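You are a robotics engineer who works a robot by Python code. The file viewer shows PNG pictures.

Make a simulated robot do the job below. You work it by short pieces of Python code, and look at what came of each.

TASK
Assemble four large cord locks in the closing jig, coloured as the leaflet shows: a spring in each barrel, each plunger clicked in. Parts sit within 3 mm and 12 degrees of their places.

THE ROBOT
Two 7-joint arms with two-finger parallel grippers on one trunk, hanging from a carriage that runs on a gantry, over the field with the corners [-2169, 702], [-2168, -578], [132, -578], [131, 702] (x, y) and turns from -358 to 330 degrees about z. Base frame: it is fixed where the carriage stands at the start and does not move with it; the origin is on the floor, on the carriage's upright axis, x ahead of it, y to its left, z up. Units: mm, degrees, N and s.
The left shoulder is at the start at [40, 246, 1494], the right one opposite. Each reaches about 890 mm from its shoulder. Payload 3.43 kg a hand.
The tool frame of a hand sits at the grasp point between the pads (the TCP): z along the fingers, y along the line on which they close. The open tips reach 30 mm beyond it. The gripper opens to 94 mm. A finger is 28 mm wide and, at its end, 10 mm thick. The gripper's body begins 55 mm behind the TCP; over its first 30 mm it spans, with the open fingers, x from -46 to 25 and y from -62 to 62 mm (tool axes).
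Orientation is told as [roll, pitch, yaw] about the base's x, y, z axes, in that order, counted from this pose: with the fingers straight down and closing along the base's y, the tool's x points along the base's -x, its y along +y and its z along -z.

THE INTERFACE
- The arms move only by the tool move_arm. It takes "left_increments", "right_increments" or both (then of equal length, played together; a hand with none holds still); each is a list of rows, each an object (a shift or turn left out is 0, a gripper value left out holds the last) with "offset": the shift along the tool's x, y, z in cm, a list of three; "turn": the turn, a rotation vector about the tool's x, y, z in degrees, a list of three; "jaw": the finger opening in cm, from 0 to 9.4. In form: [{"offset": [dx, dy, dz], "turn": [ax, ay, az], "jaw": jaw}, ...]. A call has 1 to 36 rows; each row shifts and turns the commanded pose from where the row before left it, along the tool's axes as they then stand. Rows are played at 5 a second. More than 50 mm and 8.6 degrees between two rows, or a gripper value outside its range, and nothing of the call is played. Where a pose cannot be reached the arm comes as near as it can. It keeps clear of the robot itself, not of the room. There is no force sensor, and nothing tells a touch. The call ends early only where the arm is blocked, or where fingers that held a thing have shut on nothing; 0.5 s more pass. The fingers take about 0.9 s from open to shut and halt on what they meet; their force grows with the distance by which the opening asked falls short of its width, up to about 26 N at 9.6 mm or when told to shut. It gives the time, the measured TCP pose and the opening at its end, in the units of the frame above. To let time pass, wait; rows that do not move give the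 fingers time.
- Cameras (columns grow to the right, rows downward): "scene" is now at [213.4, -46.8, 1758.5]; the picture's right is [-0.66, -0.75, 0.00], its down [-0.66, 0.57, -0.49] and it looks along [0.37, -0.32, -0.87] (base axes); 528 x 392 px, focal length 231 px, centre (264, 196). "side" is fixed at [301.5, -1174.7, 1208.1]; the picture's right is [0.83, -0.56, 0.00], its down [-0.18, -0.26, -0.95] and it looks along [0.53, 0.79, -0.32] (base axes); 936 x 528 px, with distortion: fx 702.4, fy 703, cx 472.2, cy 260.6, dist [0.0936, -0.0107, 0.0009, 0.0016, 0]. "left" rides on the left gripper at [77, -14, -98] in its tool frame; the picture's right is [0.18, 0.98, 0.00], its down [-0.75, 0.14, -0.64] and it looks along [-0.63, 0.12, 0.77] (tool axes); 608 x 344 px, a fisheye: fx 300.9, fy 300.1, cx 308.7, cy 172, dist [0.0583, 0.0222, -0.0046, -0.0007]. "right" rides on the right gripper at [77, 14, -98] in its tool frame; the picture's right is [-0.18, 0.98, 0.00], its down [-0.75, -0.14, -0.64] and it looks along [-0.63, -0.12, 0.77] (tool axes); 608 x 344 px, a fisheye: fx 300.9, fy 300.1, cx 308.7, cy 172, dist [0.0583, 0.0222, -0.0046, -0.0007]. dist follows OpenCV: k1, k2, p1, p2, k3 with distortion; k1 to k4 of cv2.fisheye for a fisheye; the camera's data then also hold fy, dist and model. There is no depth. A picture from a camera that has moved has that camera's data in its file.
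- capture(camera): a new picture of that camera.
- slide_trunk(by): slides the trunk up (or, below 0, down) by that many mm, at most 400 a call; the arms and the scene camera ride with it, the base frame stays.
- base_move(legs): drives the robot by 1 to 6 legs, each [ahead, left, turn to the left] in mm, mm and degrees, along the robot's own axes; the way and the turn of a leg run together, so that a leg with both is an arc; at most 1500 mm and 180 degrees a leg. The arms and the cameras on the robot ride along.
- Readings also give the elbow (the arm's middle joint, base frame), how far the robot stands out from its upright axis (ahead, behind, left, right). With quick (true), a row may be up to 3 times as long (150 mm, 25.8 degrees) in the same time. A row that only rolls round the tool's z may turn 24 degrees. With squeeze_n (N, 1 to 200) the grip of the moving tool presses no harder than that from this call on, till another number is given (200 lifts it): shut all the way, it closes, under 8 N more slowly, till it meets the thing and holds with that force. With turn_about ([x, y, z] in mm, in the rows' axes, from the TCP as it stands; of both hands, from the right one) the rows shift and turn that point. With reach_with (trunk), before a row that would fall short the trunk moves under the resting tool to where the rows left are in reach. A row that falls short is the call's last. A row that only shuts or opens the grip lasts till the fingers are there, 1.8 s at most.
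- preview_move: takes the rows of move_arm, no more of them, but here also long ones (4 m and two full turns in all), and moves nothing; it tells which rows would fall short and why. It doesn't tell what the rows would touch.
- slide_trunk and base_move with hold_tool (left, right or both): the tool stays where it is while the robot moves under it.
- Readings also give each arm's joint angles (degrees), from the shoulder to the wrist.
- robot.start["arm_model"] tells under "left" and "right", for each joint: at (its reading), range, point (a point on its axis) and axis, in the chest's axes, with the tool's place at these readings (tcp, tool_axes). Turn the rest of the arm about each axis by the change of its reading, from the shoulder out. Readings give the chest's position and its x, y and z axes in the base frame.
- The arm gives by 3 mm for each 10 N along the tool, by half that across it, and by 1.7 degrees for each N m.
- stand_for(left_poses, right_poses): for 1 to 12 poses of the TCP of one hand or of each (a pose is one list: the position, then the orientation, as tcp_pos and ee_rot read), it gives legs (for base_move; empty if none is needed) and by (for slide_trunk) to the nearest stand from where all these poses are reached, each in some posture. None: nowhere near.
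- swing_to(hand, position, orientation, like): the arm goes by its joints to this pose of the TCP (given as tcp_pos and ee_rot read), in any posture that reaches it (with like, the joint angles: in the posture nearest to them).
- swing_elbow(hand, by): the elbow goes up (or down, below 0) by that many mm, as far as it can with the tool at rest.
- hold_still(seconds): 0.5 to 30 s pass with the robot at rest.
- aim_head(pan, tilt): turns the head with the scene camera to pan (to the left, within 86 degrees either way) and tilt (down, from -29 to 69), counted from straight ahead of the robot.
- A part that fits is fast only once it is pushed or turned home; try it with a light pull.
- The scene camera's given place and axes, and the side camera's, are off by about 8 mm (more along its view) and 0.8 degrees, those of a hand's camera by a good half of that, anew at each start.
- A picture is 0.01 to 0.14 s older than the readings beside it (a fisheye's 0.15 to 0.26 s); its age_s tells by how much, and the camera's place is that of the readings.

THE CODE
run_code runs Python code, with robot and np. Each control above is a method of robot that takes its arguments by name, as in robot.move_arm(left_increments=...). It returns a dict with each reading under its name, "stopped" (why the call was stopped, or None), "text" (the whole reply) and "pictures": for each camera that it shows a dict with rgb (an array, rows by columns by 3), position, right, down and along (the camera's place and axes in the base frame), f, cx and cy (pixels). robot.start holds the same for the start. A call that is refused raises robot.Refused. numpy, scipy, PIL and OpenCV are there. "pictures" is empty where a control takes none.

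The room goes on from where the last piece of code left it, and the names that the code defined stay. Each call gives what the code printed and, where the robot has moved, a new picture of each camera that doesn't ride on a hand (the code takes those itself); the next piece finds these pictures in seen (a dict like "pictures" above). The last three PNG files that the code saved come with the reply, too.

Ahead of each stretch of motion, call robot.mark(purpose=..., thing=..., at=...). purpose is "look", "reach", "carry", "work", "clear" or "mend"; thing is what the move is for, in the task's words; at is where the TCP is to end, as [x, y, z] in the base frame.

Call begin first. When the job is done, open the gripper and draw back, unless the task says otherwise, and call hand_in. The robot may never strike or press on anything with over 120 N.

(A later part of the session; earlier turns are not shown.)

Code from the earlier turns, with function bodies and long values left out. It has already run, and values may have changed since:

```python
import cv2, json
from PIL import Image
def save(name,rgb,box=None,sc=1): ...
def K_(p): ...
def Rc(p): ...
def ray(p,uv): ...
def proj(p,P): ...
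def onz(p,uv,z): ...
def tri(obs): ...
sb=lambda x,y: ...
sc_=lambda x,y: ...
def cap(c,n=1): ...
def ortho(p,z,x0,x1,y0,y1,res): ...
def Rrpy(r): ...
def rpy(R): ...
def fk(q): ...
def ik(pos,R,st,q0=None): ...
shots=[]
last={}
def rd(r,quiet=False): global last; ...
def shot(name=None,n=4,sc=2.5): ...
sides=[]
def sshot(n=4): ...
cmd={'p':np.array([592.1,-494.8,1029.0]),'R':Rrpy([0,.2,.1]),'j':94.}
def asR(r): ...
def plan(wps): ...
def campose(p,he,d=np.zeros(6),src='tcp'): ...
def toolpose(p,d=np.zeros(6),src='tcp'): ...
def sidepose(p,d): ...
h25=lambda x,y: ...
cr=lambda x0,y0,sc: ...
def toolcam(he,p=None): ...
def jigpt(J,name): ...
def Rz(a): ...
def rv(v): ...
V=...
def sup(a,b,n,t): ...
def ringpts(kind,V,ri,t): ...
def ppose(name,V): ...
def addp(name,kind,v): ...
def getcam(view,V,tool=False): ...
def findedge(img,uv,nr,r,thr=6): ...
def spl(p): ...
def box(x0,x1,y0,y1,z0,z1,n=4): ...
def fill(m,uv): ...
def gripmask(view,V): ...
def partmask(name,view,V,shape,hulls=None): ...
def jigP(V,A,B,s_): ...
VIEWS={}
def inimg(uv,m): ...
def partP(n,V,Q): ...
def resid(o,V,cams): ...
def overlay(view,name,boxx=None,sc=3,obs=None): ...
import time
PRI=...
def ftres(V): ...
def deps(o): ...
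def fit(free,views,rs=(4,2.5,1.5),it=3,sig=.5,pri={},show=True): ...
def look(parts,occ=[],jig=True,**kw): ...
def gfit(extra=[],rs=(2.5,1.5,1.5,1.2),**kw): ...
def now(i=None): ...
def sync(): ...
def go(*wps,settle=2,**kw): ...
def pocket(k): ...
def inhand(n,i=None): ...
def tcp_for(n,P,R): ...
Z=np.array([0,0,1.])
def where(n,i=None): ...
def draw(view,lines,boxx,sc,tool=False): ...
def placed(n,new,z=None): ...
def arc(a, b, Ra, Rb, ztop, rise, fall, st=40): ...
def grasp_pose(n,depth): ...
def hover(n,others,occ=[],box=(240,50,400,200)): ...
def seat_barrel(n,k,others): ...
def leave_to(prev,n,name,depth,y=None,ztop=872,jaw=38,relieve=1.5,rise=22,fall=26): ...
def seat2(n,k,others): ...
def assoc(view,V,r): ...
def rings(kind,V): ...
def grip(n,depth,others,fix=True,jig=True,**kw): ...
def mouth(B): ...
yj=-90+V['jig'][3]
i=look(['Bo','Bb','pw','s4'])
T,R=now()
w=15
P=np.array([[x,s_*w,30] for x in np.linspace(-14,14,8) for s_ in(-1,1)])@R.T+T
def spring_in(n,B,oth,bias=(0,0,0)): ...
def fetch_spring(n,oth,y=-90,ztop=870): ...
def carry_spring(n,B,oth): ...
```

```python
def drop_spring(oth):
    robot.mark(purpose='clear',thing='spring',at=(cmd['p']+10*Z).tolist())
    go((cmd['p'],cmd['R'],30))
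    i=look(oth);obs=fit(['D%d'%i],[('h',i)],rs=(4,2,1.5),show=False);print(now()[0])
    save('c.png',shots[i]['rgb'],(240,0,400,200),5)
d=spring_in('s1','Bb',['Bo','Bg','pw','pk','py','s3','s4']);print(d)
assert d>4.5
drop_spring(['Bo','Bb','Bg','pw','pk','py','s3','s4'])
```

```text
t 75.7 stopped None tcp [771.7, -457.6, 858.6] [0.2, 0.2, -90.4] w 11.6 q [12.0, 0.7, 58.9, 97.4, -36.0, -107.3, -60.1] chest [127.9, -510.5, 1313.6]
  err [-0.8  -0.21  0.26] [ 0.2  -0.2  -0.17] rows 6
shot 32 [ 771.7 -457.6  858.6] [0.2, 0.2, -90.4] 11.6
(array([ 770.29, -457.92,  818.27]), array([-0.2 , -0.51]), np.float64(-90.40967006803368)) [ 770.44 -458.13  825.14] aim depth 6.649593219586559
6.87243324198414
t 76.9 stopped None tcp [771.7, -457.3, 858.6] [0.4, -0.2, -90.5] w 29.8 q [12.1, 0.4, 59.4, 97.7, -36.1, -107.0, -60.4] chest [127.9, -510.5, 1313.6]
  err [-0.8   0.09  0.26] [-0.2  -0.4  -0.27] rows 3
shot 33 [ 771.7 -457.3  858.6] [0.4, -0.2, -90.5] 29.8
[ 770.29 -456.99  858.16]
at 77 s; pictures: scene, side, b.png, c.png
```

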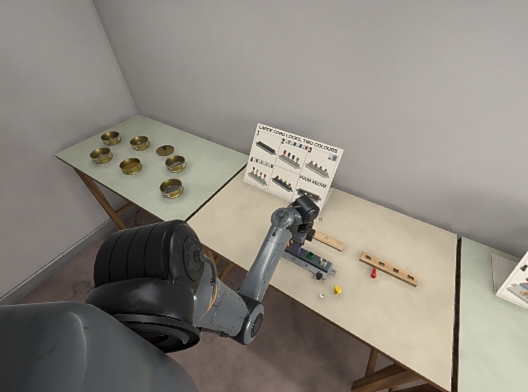

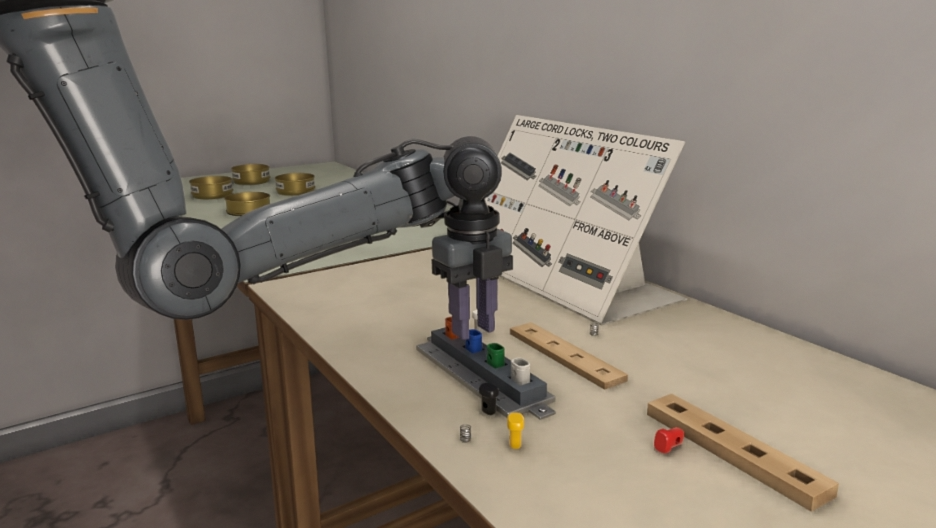

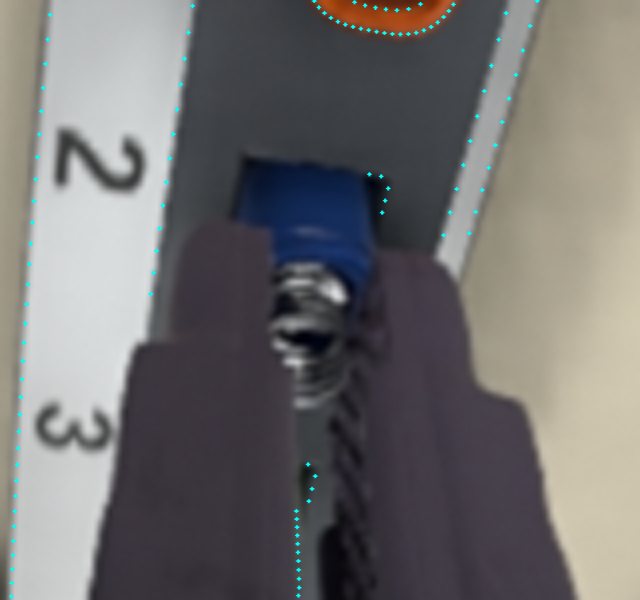

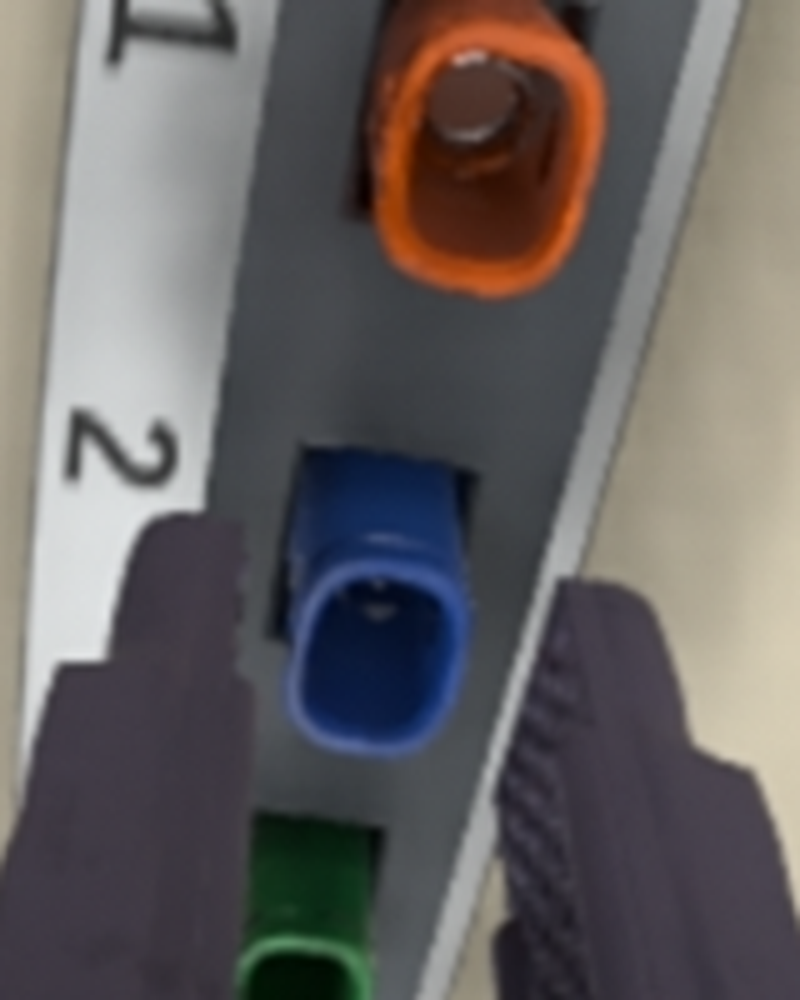

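```python
sync();g=grasp_pose('s4',5.5)
t=robot.preview_move(left_increments=plan(arc(cmd['p'],g,cmd['R'],-90,870,9,24))[0])['text'];print(t)
assert 'every row' in t
fetch_spring('s4',['pw','Bo','Bb','Bg','Bw'])
```

```text
every row is in reach
t 79.8 stopped None tcp [976.1, -472.9, 816.3] [-0.2, 0.2, -89.7] w 29.8 q [44.6, 39.5, 27.4, 14.6, -13.1, -70.8, -69.9] chest [128.0, -510.5, 1313.6]
  err [-0.03  0.01 -1.07] [0.2 0.2 0.3] rows 12
shot 34 [ 976.1 -472.9  816.3] [-0.2, 0.2, -89.7] 29.8
[-0.18  1.75 -0.87] [ -0.01   0.22 -89.73]
median px 0.182 n 153
  D34 [ 0.35 -0.99  0.3  -0.03  0.03  0.07] +- [0.23 0.28 0.24 0.05 0.06 0.05]
  s4 [ 974.24 -472.9   -14.54] +- [0.25 0.28 2.  ]
[-0.89 -0.03 39.83  0.04 -0.2  75.11]
t 81.7 stopped None tcp [976.6, -473.1, 815.9] [-0.2, 0.2, -89.7] w 11.6 q [45.8, 39.6, 27.2, 12.8, -11.0, -70.0, -72.0] chest [127.9, -510.5, 1313.6]
  err [ 0.31 -0.95 -0.9 ] [ 0.    0.16 -0.04] rows 3
shot 35 [ 976.6 -473.1  815.9] [-0.2, 0.2, -89.7] 11.6
before closing [-0.85 -0.5  39.13  0.07 -0.18  0.01]
median px 0.14 n 115
  @s4 [-1.53 -0.07 39.06  0.02 -0.13  0.  ] +- [0.26 0.19 0.29 0.5  0.7  1.  ]
at 82 s; pictures: scene, side, c.png, a.png
```

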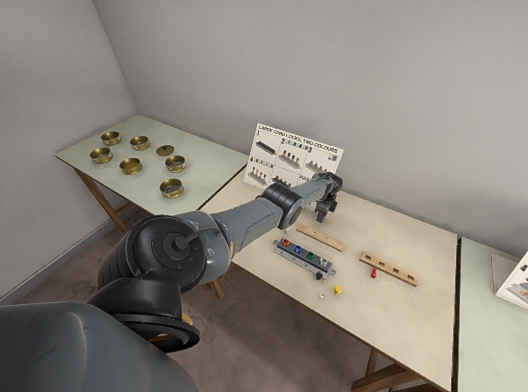

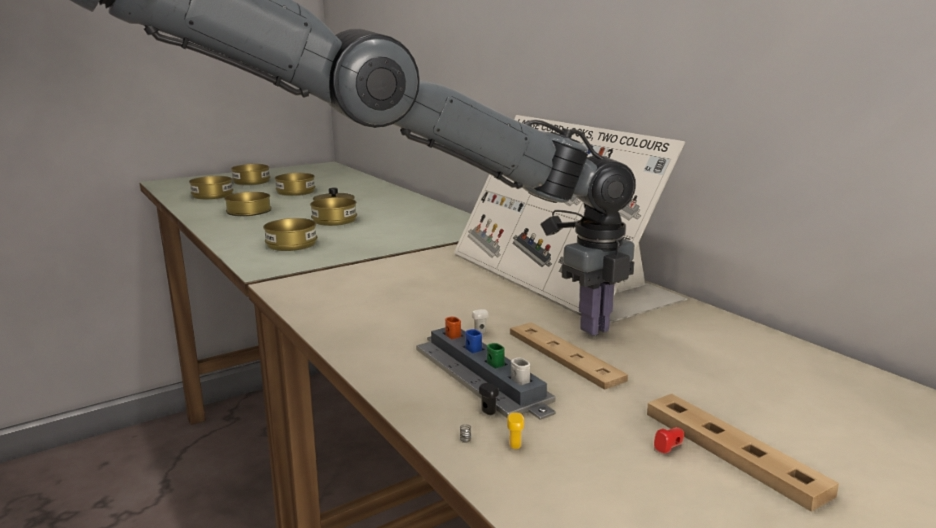

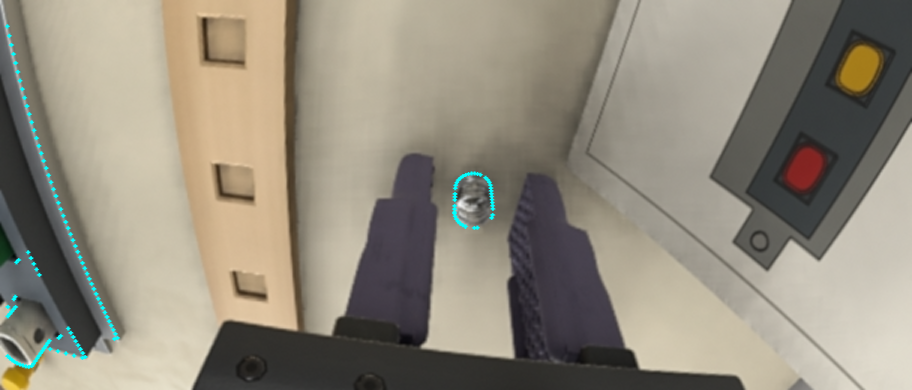

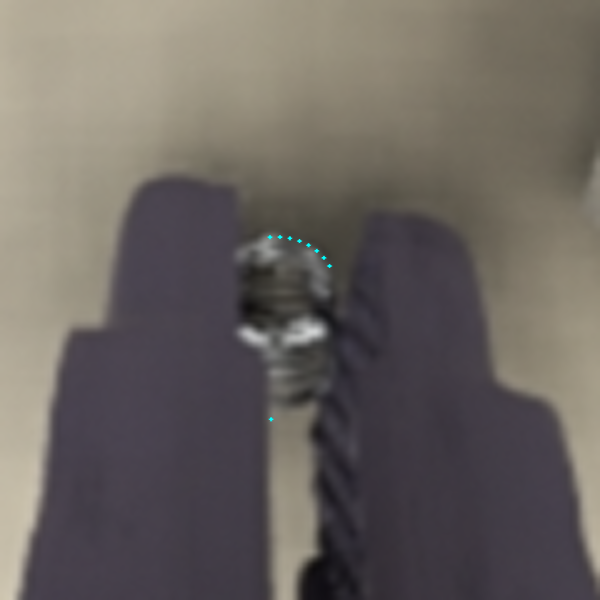

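```python
def firm(n): V['@'+n]=PRI['@'+n][0].copy();PRI['@'+n]=(PRI['@'+n][0],np.array([.15,.1,.2,.3,.3,1]))
firm('s4')
oth=['Bo','Bb','Bw','pk','py','s3']
carry_spring('s4','Bg',oth+['Bg'])
assert np.abs(where('s4')[0]-mouth('Bg'))[:2].max()<1.6 and where('s4')[0][2]-mouth('Bg')[2]>2
d=spring_in('s4','Bg',oth);print(d)
save('c.png',shots[-1]['rgb'],(240,0,400,200),5)
```

```text
t 84.2 stopped None tcp [770.7, -509.8, 868.8] [-0.1, 0.0, -90.1] w 11.6 q [15.9, -0.5, 55.6, 95.9, -42.7, -109.7, -49.7] chest [127.8, -510.5, 1313.7]
  err [-1.02 -1.14  0.96] [0.   0.1  0.13] rows 12
shot 36 [ 770.7 -509.8  868.8] [-0.1, 0.0, -90.1] 11.6
off [0.05 0.62 1.44] [ -0.06  -0.07 -90.1 ]
median px 0.17 n 363
  D36 [-0.87 -0.01 -0.45  0.    0.05 -0.05] +- [0.07 0.07 0.14 0.05 0.05 0.03]
  @s4 [-0.91 -0.01 39.08  0.01 -0.18  0.  ] +- [0.14 0.1  0.19 0.3  0.3  1.  ]
(array([ 768.82, -509.  ,  829.75]), array([0.1 , 0.24]), np.float64(-90.14108871179802))
[ 769.72 -509.51  825.21]
t 85.5 stopped None tcp [772.1, -510.0, 859.3] [-0.1, -0.1, -90.2] w 11.6 q [15.0, 0.1, 54.9, 94.4, -42.7, -107.9, -48.8] chest [127.9, -510.5, 1313.7]
  err [ 0.37 -1.4   0.89] [-0.1   0.1   0.03] rows 6
shot 37 [ 772.1 -510.   859.3] [-0.1, -0.1, -90.2] 11.6
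(array([ 769.99, -510.51,  819.58]), array([0.01, 0.31]), np.float64(-90.1831022518687)) [ 769.72 -509.51  825.21] aim depth 5.877076149152077
5.622160975594284
at 86 s; pictures: scene, side, b.png, c.png
```

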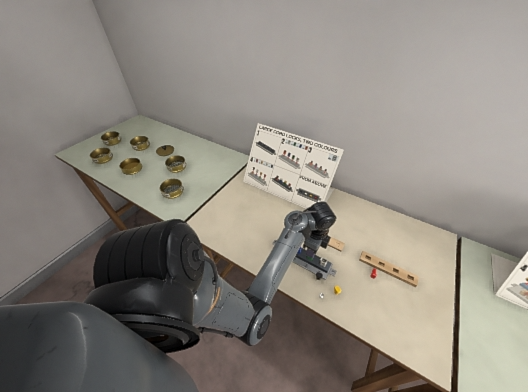

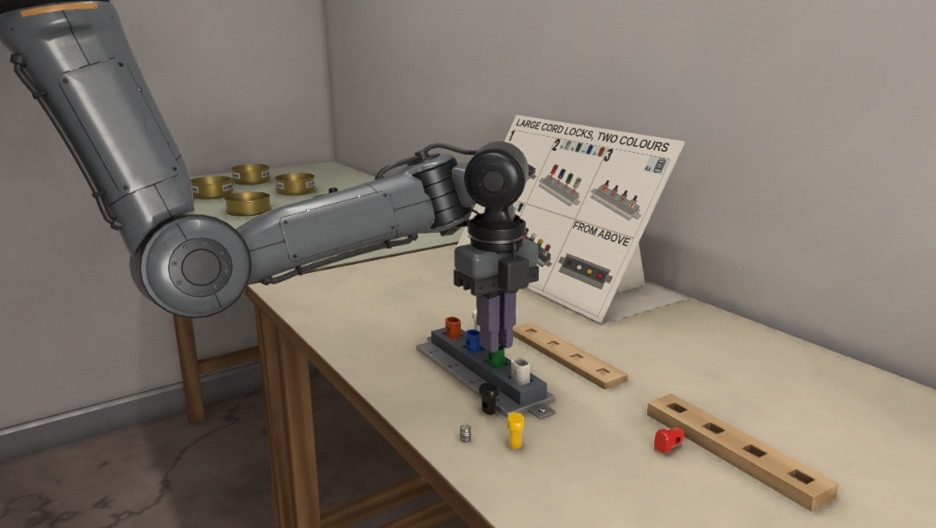

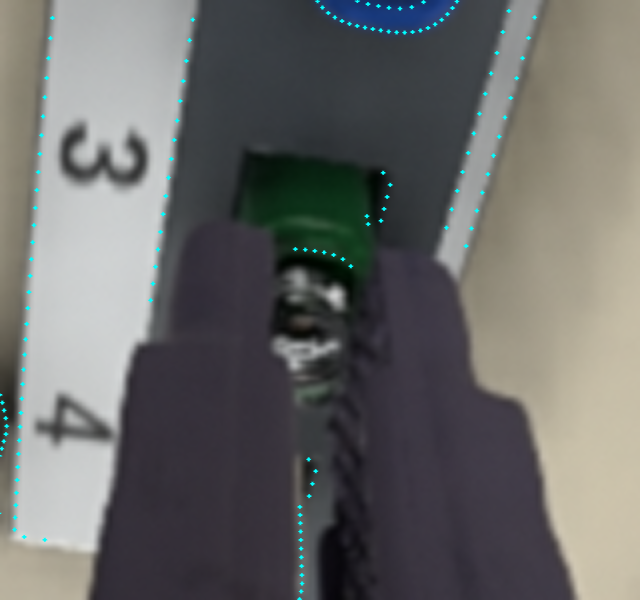

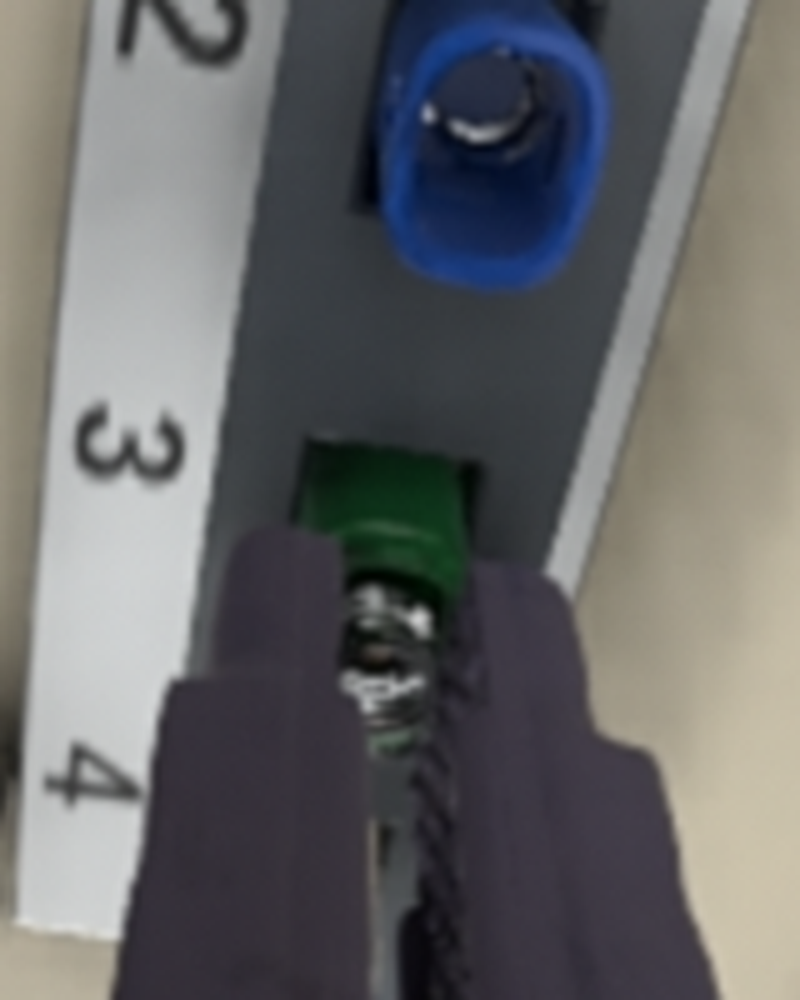

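```python
drop_spring(oth+['Bg']);i3=len(shots)-1
def ring(c,r,n=24): t=np.linspace(0,2*np.pi,n,endpoint=False);return np.array(c)+np.c_[r*np.cos(t),r*np.sin(t),0*t]
def springview(i,B,sc=9):
    T=V[B][:3];u=proj(getcam(('h',i),V),mouth(B)).astype(int);x0=u[0]-28;y0=max(0,u[1]-35)
    p=shots[i];keep=p['rgb'];p['rgb']=255*(keep/255)**.6
    im=draw(('h',i),[(ring(T+18*Z,5.4),(0,255,255)),(ring(T+3*Z,5.4,12),(255,255,0))],(x0,y0,x0+56,y0+64),sc);p['rgb']=keep;return im
Image.fromarray(np.vstack([np.hstack([springview(28,'Bo'),springview(33,'Bb'),springview(i3,'Bg')]),np.hstack([springview(33,'Bo'),springview(i3,'Bb'),springview(36,'Bb')])])).save('b.png')
fetch_spring('s3',['pk','py','Bg','Bw']);firm('s3')
```

```text
t 86.9 stopped None tcp [771.9, -509.5, 859.4] [-0.1, -0.1, -90.2] w 30.6 q [15.0, 0.0, 55.0, 94.5, -42.7, -107.9, -48.9] chest [127.9, -510.5, 1313.7]
  err [ 0.17 -0.9   0.99] [-0.1   0.1   0.03] rows 3
shot 38 [ 771.9 -509.5  859.4] [-0.1, -0.1, -90.2] 30.6
[ 769.86 -508.93  858.81]
t 89.1 stopped None tcp [665.8, -601.3, 816.6] [0.1, 0.2, -90.1] w 30.6 q [2.9, -7.2, 35.3, 100.8, -40.2, -101.8, -31.8] chest [127.9, -510.7, 1314.1]
  err [-1.04 -0.36 -0.77] [ 0.2 -0.1 -0.1] rows 10
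shot 39 [ 665.8 -601.3  816.6] [0.1, 0.2, -90.1] 30.6
[ 0.49  0.93 -0.72] [  0.08   0.2  -90.23]
median px 0.447 n 336
  D39 [-1.82  0.15 -0.28 -0.03  0.05  0.03] +- [0.09 0.09 0.14 0.06 0.06 0.05]
  s3 [ 664.41 -600.88   13.99] +- [0.13 0.16 1.99]
[ -1.14   0.88  39.4   -0.04  -0.17 104.19]
t 91.1 stopped None tcp [667.4, -601.7, 816.0] [0.1, 0.2, -90.1] w 11.6 q [3.1, -6.9, 35.1, 100.5, -40.1, -101.8, -31.7] chest [127.9, -510.5, 1314.1]
  err [ 0.99 -0.82 -0.37] [ 0.2 -0.1  0.1] rows 4
shot 40 [ 667.4 -601.7  816. ] [0.1, 0.2, -90.1] 11.6
before closing [ 0.87 -0.89 40.01  0.01 -0.17 -0.07]
median px 0.416 n 295
  @s3 [ 0.07 -0.05 39.93  0.03 -0.15 -0.01] +- [0.37 0.2  0.29 0.5  0.69 1.  ]
at 91 s; pictures: scene, side, b.png, c.png, a.png
```

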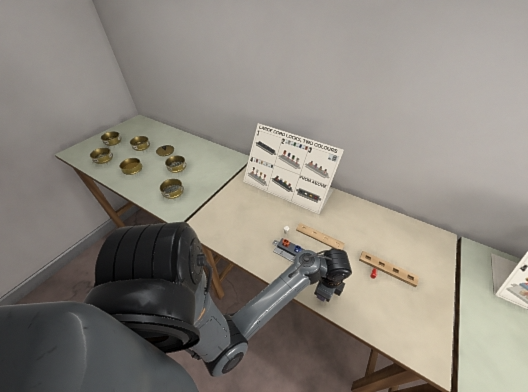

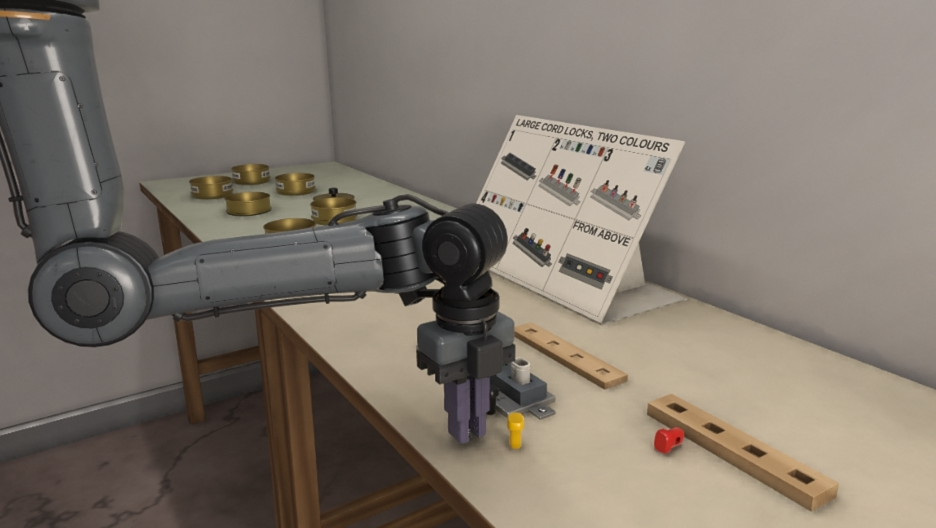

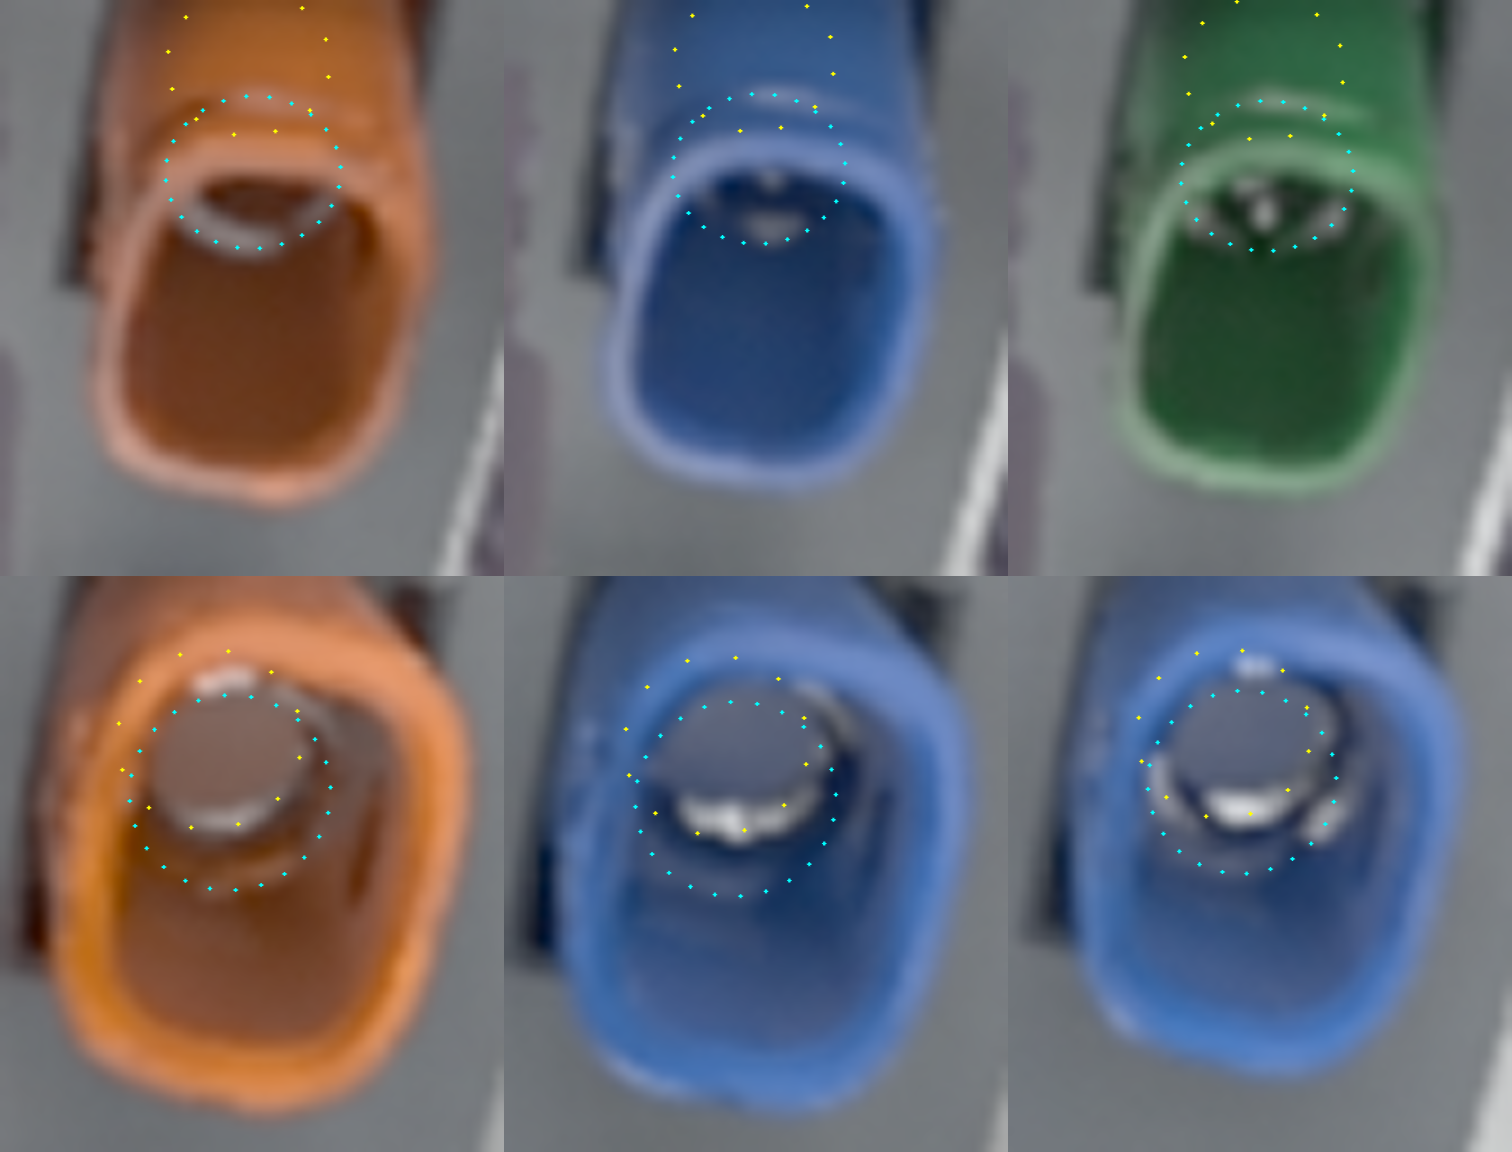

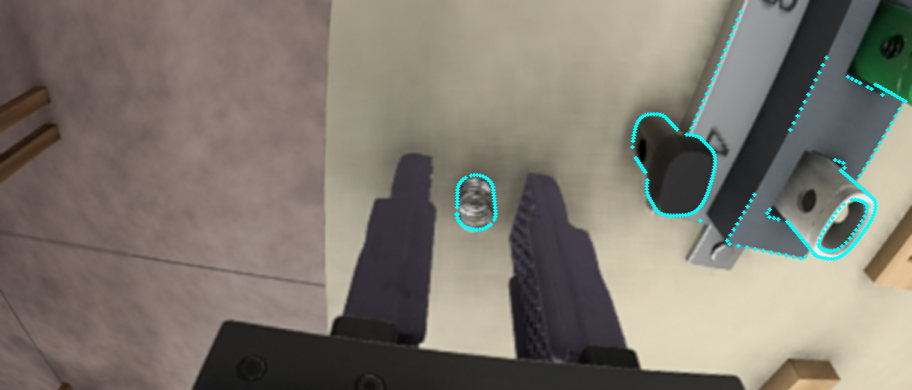

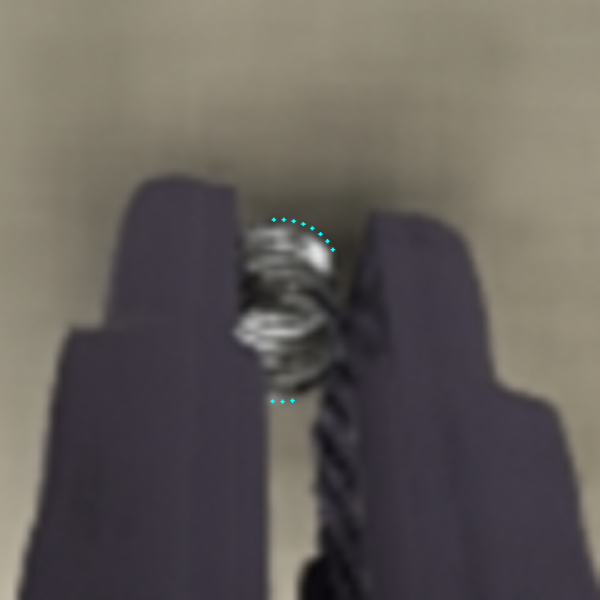

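```python
V['@s3'][0]=.5;PRI['@s3'][0][0]=.5
PRI['Bw']=(PRI['Bw'][0],np.array([1,1,.5,.3,.3,3]))
fit(['Bw'],[v for v in VIEWS if 'Bw' in VIEWS[v]['parts']],rs=(2,1.5))
oth=['Bg','pk','py']
carry_spring('s3','Bw',oth+['Bw'])
assert np.abs(where('s3')[0]-mouth('Bw'))[:2].max()<1.8 and where('s3')[0][2]-mouth('Bw')[2]>2
d=spring_in('s3','Bw',oth);print(d)
```

```text
median px 0.197 n 2034
  Bw [ 770.3  -561.76  789.15    0.21    0.18  -88.42] +- [0.12 0.1  0.05 0.23 0.19 0.66]
t 93.3 stopped None tcp [771.0, -562.3, 868.1] [0.1, 0.2, -90.1] w 11.6 q [15.8, 0.9, 45.8, 92.8, -37.1, -108.0, -45.2] chest [128.0, -510.5, 1314.1]
  err [-1.17  0.08 -0.62] [ 0.2  -0.1   0.13] rows 10
shot 41 [ 771.  -562.3  868.1] [0.1, 0.2, -90.1] 11.6
off [0.09 0.01 0.5 ] [  0.05   0.22 -90.17]
median px 0.163 n 341
  D41 [-0.82  0.51 -0.8   0.01  0.04  0.08] +- [0.07 0.08 0.13 0.06 0.06 0.03]
  @s3 [ 0.42 -0.01 39.93 -0.   -0.14 -0.  ] +- [0.13 0.1  0.18 0.3  0.3  1.  ]
(array([ 769.44, -561.28,  828.49]), array([-0.01, -0.09]), np.float64(-90.09445855021107))
[ 770.17 -561.88  825.2 ]
t 94.5 stopped None tcp [773.7, -563.2, 859.8] [-0.2, -0.6, -90.1] w 11.6 q [15.5, 1.2, 46.0, 91.2, -37.1, -106.2, -45.3] chest [127.9, -510.5, 1314.1]
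  err [ 1.53 -0.9   1.4 ] [-0.6   0.2   0.13] rows 6
shot 42 [ 773.7 -563.2  859.8] [-0.2, -0.6, -90.1] 11.6
(array([ 771.11, -562.41,  818.36]), array([0.07, 0.7 ]), np.float64(-90.0927316042123)) [ 770.17 -561.88  825.2 ] aim depth 6.731670933820776
6.843107086442956
at 95 s; pictures: scene, side, b.png
```

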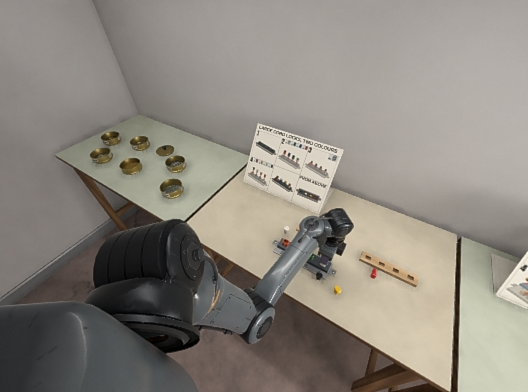

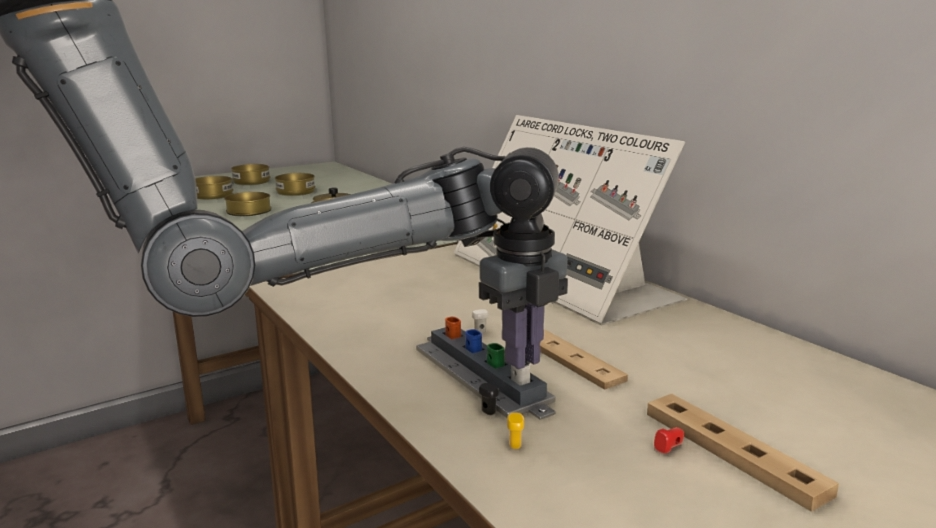

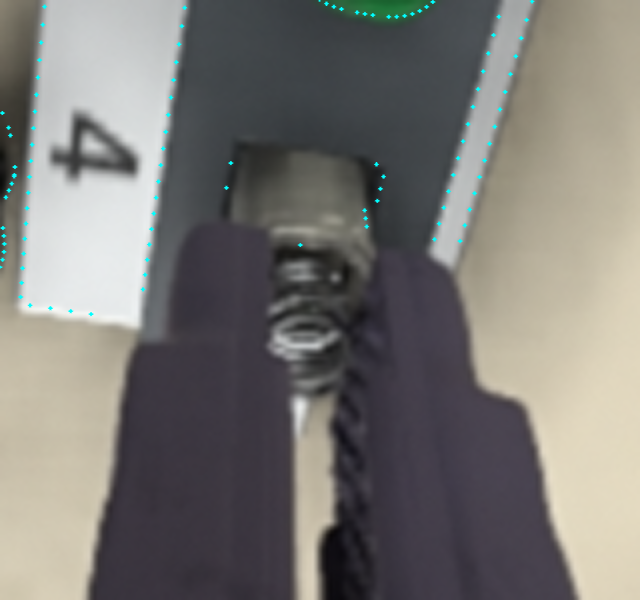

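```python
drop_spring(oth+['Bw']);i4=len(shots)-1
for n in('Bo','Bb','Bg','Bw'): PRI[n]=(np.r_[V[n][:2],788.9,0,0,-90],np.array([1,1,.5,.15,.15,3]))
t0=time.time();obs=gfit(rs=(2,1.3),it=2,show=['jig','jd','he','tz','bar','plu','eb','Bo','Bb','Bg','Bw','pk','pw','py']);print(time.time()-t0)
Image.fromarray(np.hstack([springview(i4,'Bg'),springview(i4,'Bw')])).save('b.png')
# leaflet close-ups seen on the way
save('a.png',np.hstack([shots[k]['rgb'][100:300,490:608] for k in(2,3,1)]),None,4.5)
```

```text
t 95.9 stopped None tcp [773.8, -563.1, 859.8] [-0.2, -0.6, -90.1] w 29.8 q [15.5, 1.2, 46.0, 91.2, -37.1, -106.2, -45.3] chest [127.9, -510.5, 1314.1]
  err [ 1.63 -0.8   1.4 ] [-0.6   0.2   0.13] rows 3
shot 43 [ 773.8 -563.1  859.8] [-0.2, -0.6, -90.1] 29.8
[ 771.35 -562.49  858.39]
median px 0.187 n 11669
  jig [ 770.25 -484.05  802.62   -0.07] +- [0.13 0.17 0.2  0.04]
  jd [ 52.08  10.61  13.31  20.09 104.95  19.21  40.85  28.79 109.05] +- [0.05 0.02 0.03 0.02 0.09 0.07 0.04 0.04 0.1 ]
  he [ 3.04 -4.01 -0.29  0.08  0.13  0.2 ] +- [0.17 0.12 0.22 0.02 0.03 0.04]
  tz [776.77] +- [0.19]
  bar [11.86  8.89 36.12  2.92  0.19  9.44  6.85  1.52] +- [0.03 0.03 0.09 0.02 0.03 0.02 0.02 0.05]
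  plu [ 8.63  6.13 32.8   3.05 11.98  8.87  8.85] +- [0.05 0.03 0.08 0.04 0.05 0.03 0.14]
  eb [-0.46 -0.32] +- [0.02 0.03]
  Bb [ 770.51 -457.96  789.07    0.01   -0.05  -88.95] +- [0.15 0.19 0.2  0.13 0.14 0.3 ]
  Bg [ 770.01 -509.53  789.03    0.02   -0.07  -89.48] +- [0.15 0.19 0.2  0.13 0.14 0.34]
  Bo [ 770.68 -405.86  788.77    0.     -0.01  -89.9 ] +- [0.14 0.19 0.2  0.13 0.14 0.28]
  Bw [ 770.44 -561.5   788.97   -0.02    0.07  -88.92] +- [0.17 0.2  0.19 0.13 0.13 0.51]
  pk [ 719.22 -567.97  -77.28] +- [0.16 0.2  0.28]
  pw [ 838.37 -373.04  -12.75] +- [0.14 0.18 0.34]
  py [ 704.56 -640.03 -127.47] +- [0.2  0.25 0.44]
7.945061922073364
at 96 s; pictures: scene, side, c.png, b.png, a.png
```

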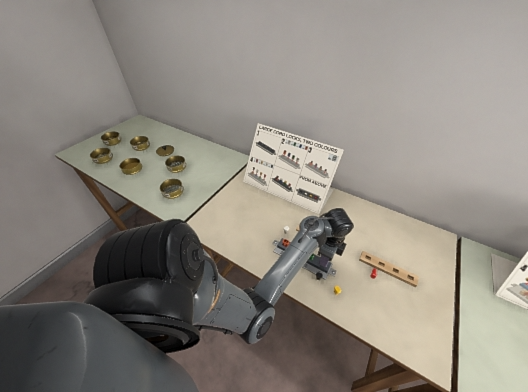

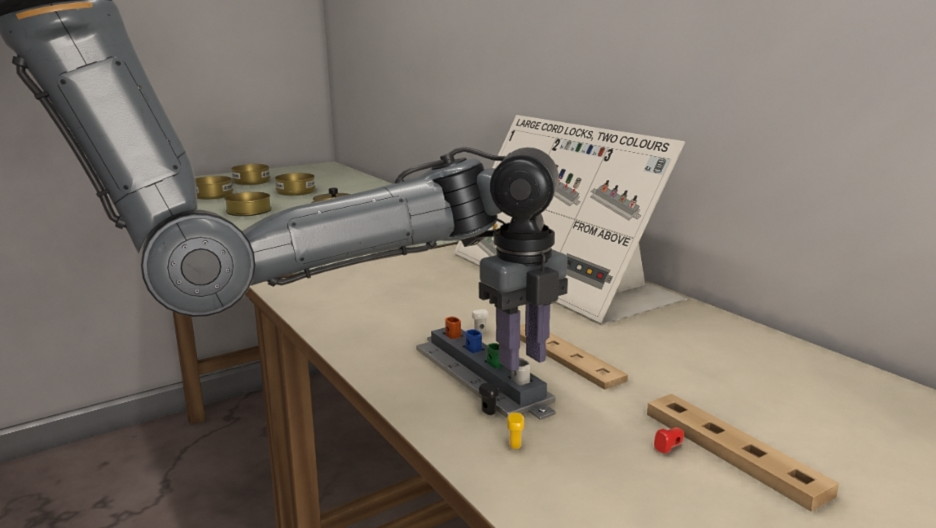

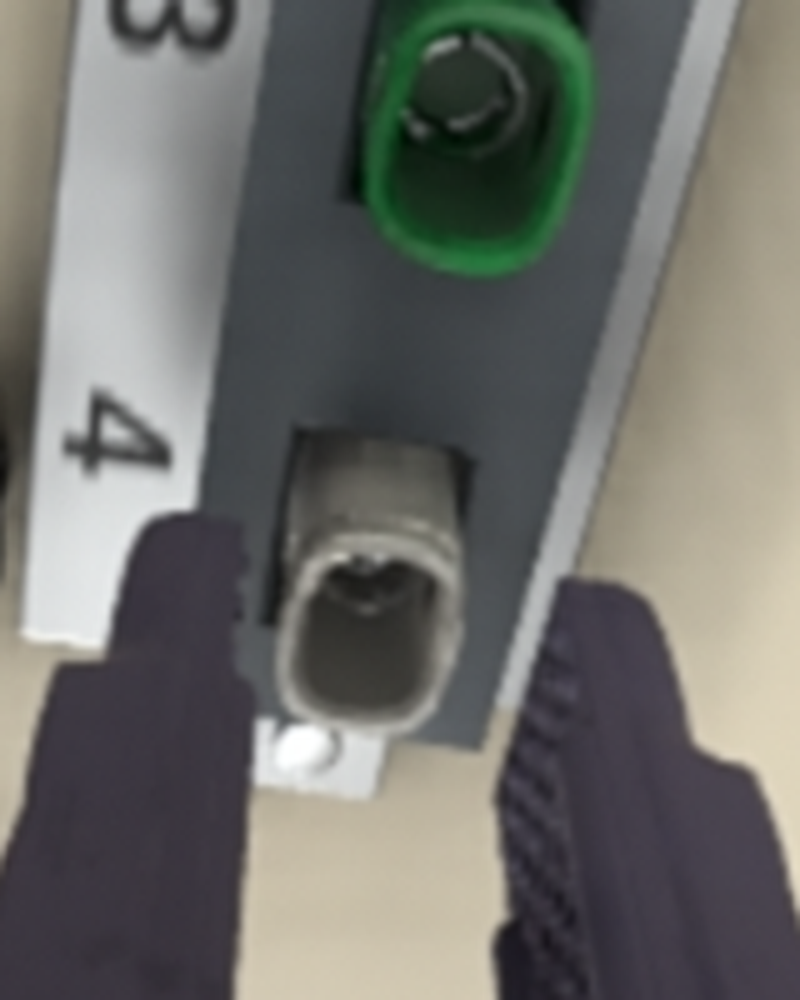

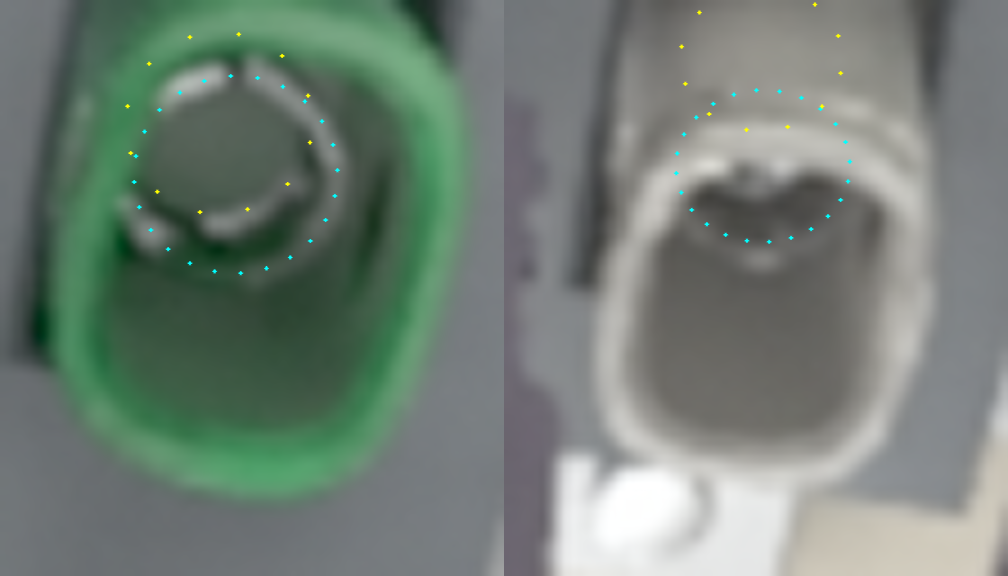

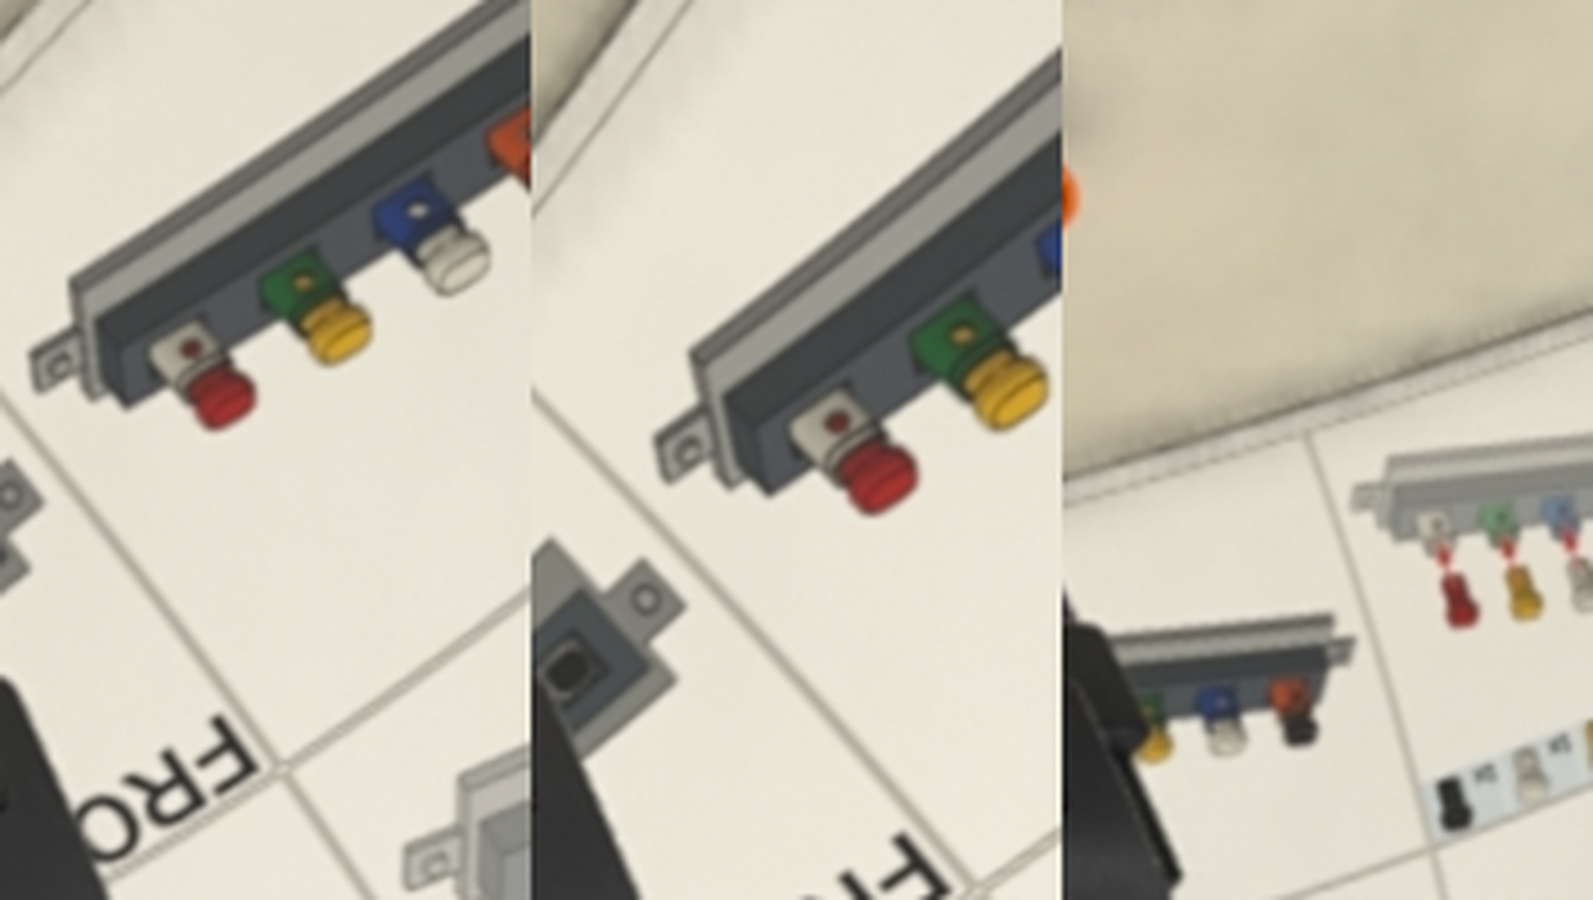

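```python
def leaf(vi,y0,y1,s0,s1,res,lean=30):
    ys=np.arange(y1,y0,-1/res);ss=np.arange(s1,s0,-1/res);S,Y=np.meshgrid(ss,ys,indexing='ij')
    P=np.c_[1006.4+S.ravel()*np.sin(np.radians(lean)),Y.ravel(),778+S.ravel()*np.cos(np.radians(lean))]
    uv=proj(getcam(('h',vi),V),P).reshape(S.shape+(2,)).astype(np.float32)
    return np.clip(cv2.remap(shots[vi]['rgb'],uv[...,0],uv[...,1],cv2.INTER_CUBIC),0,255)
save('a.png',leaf(4,-320,-180,30,120,10));save('b.png',leaf(14,-320,-180,30,120,10))
```

```text
at 96 s; pictures: a.png, b.png
```

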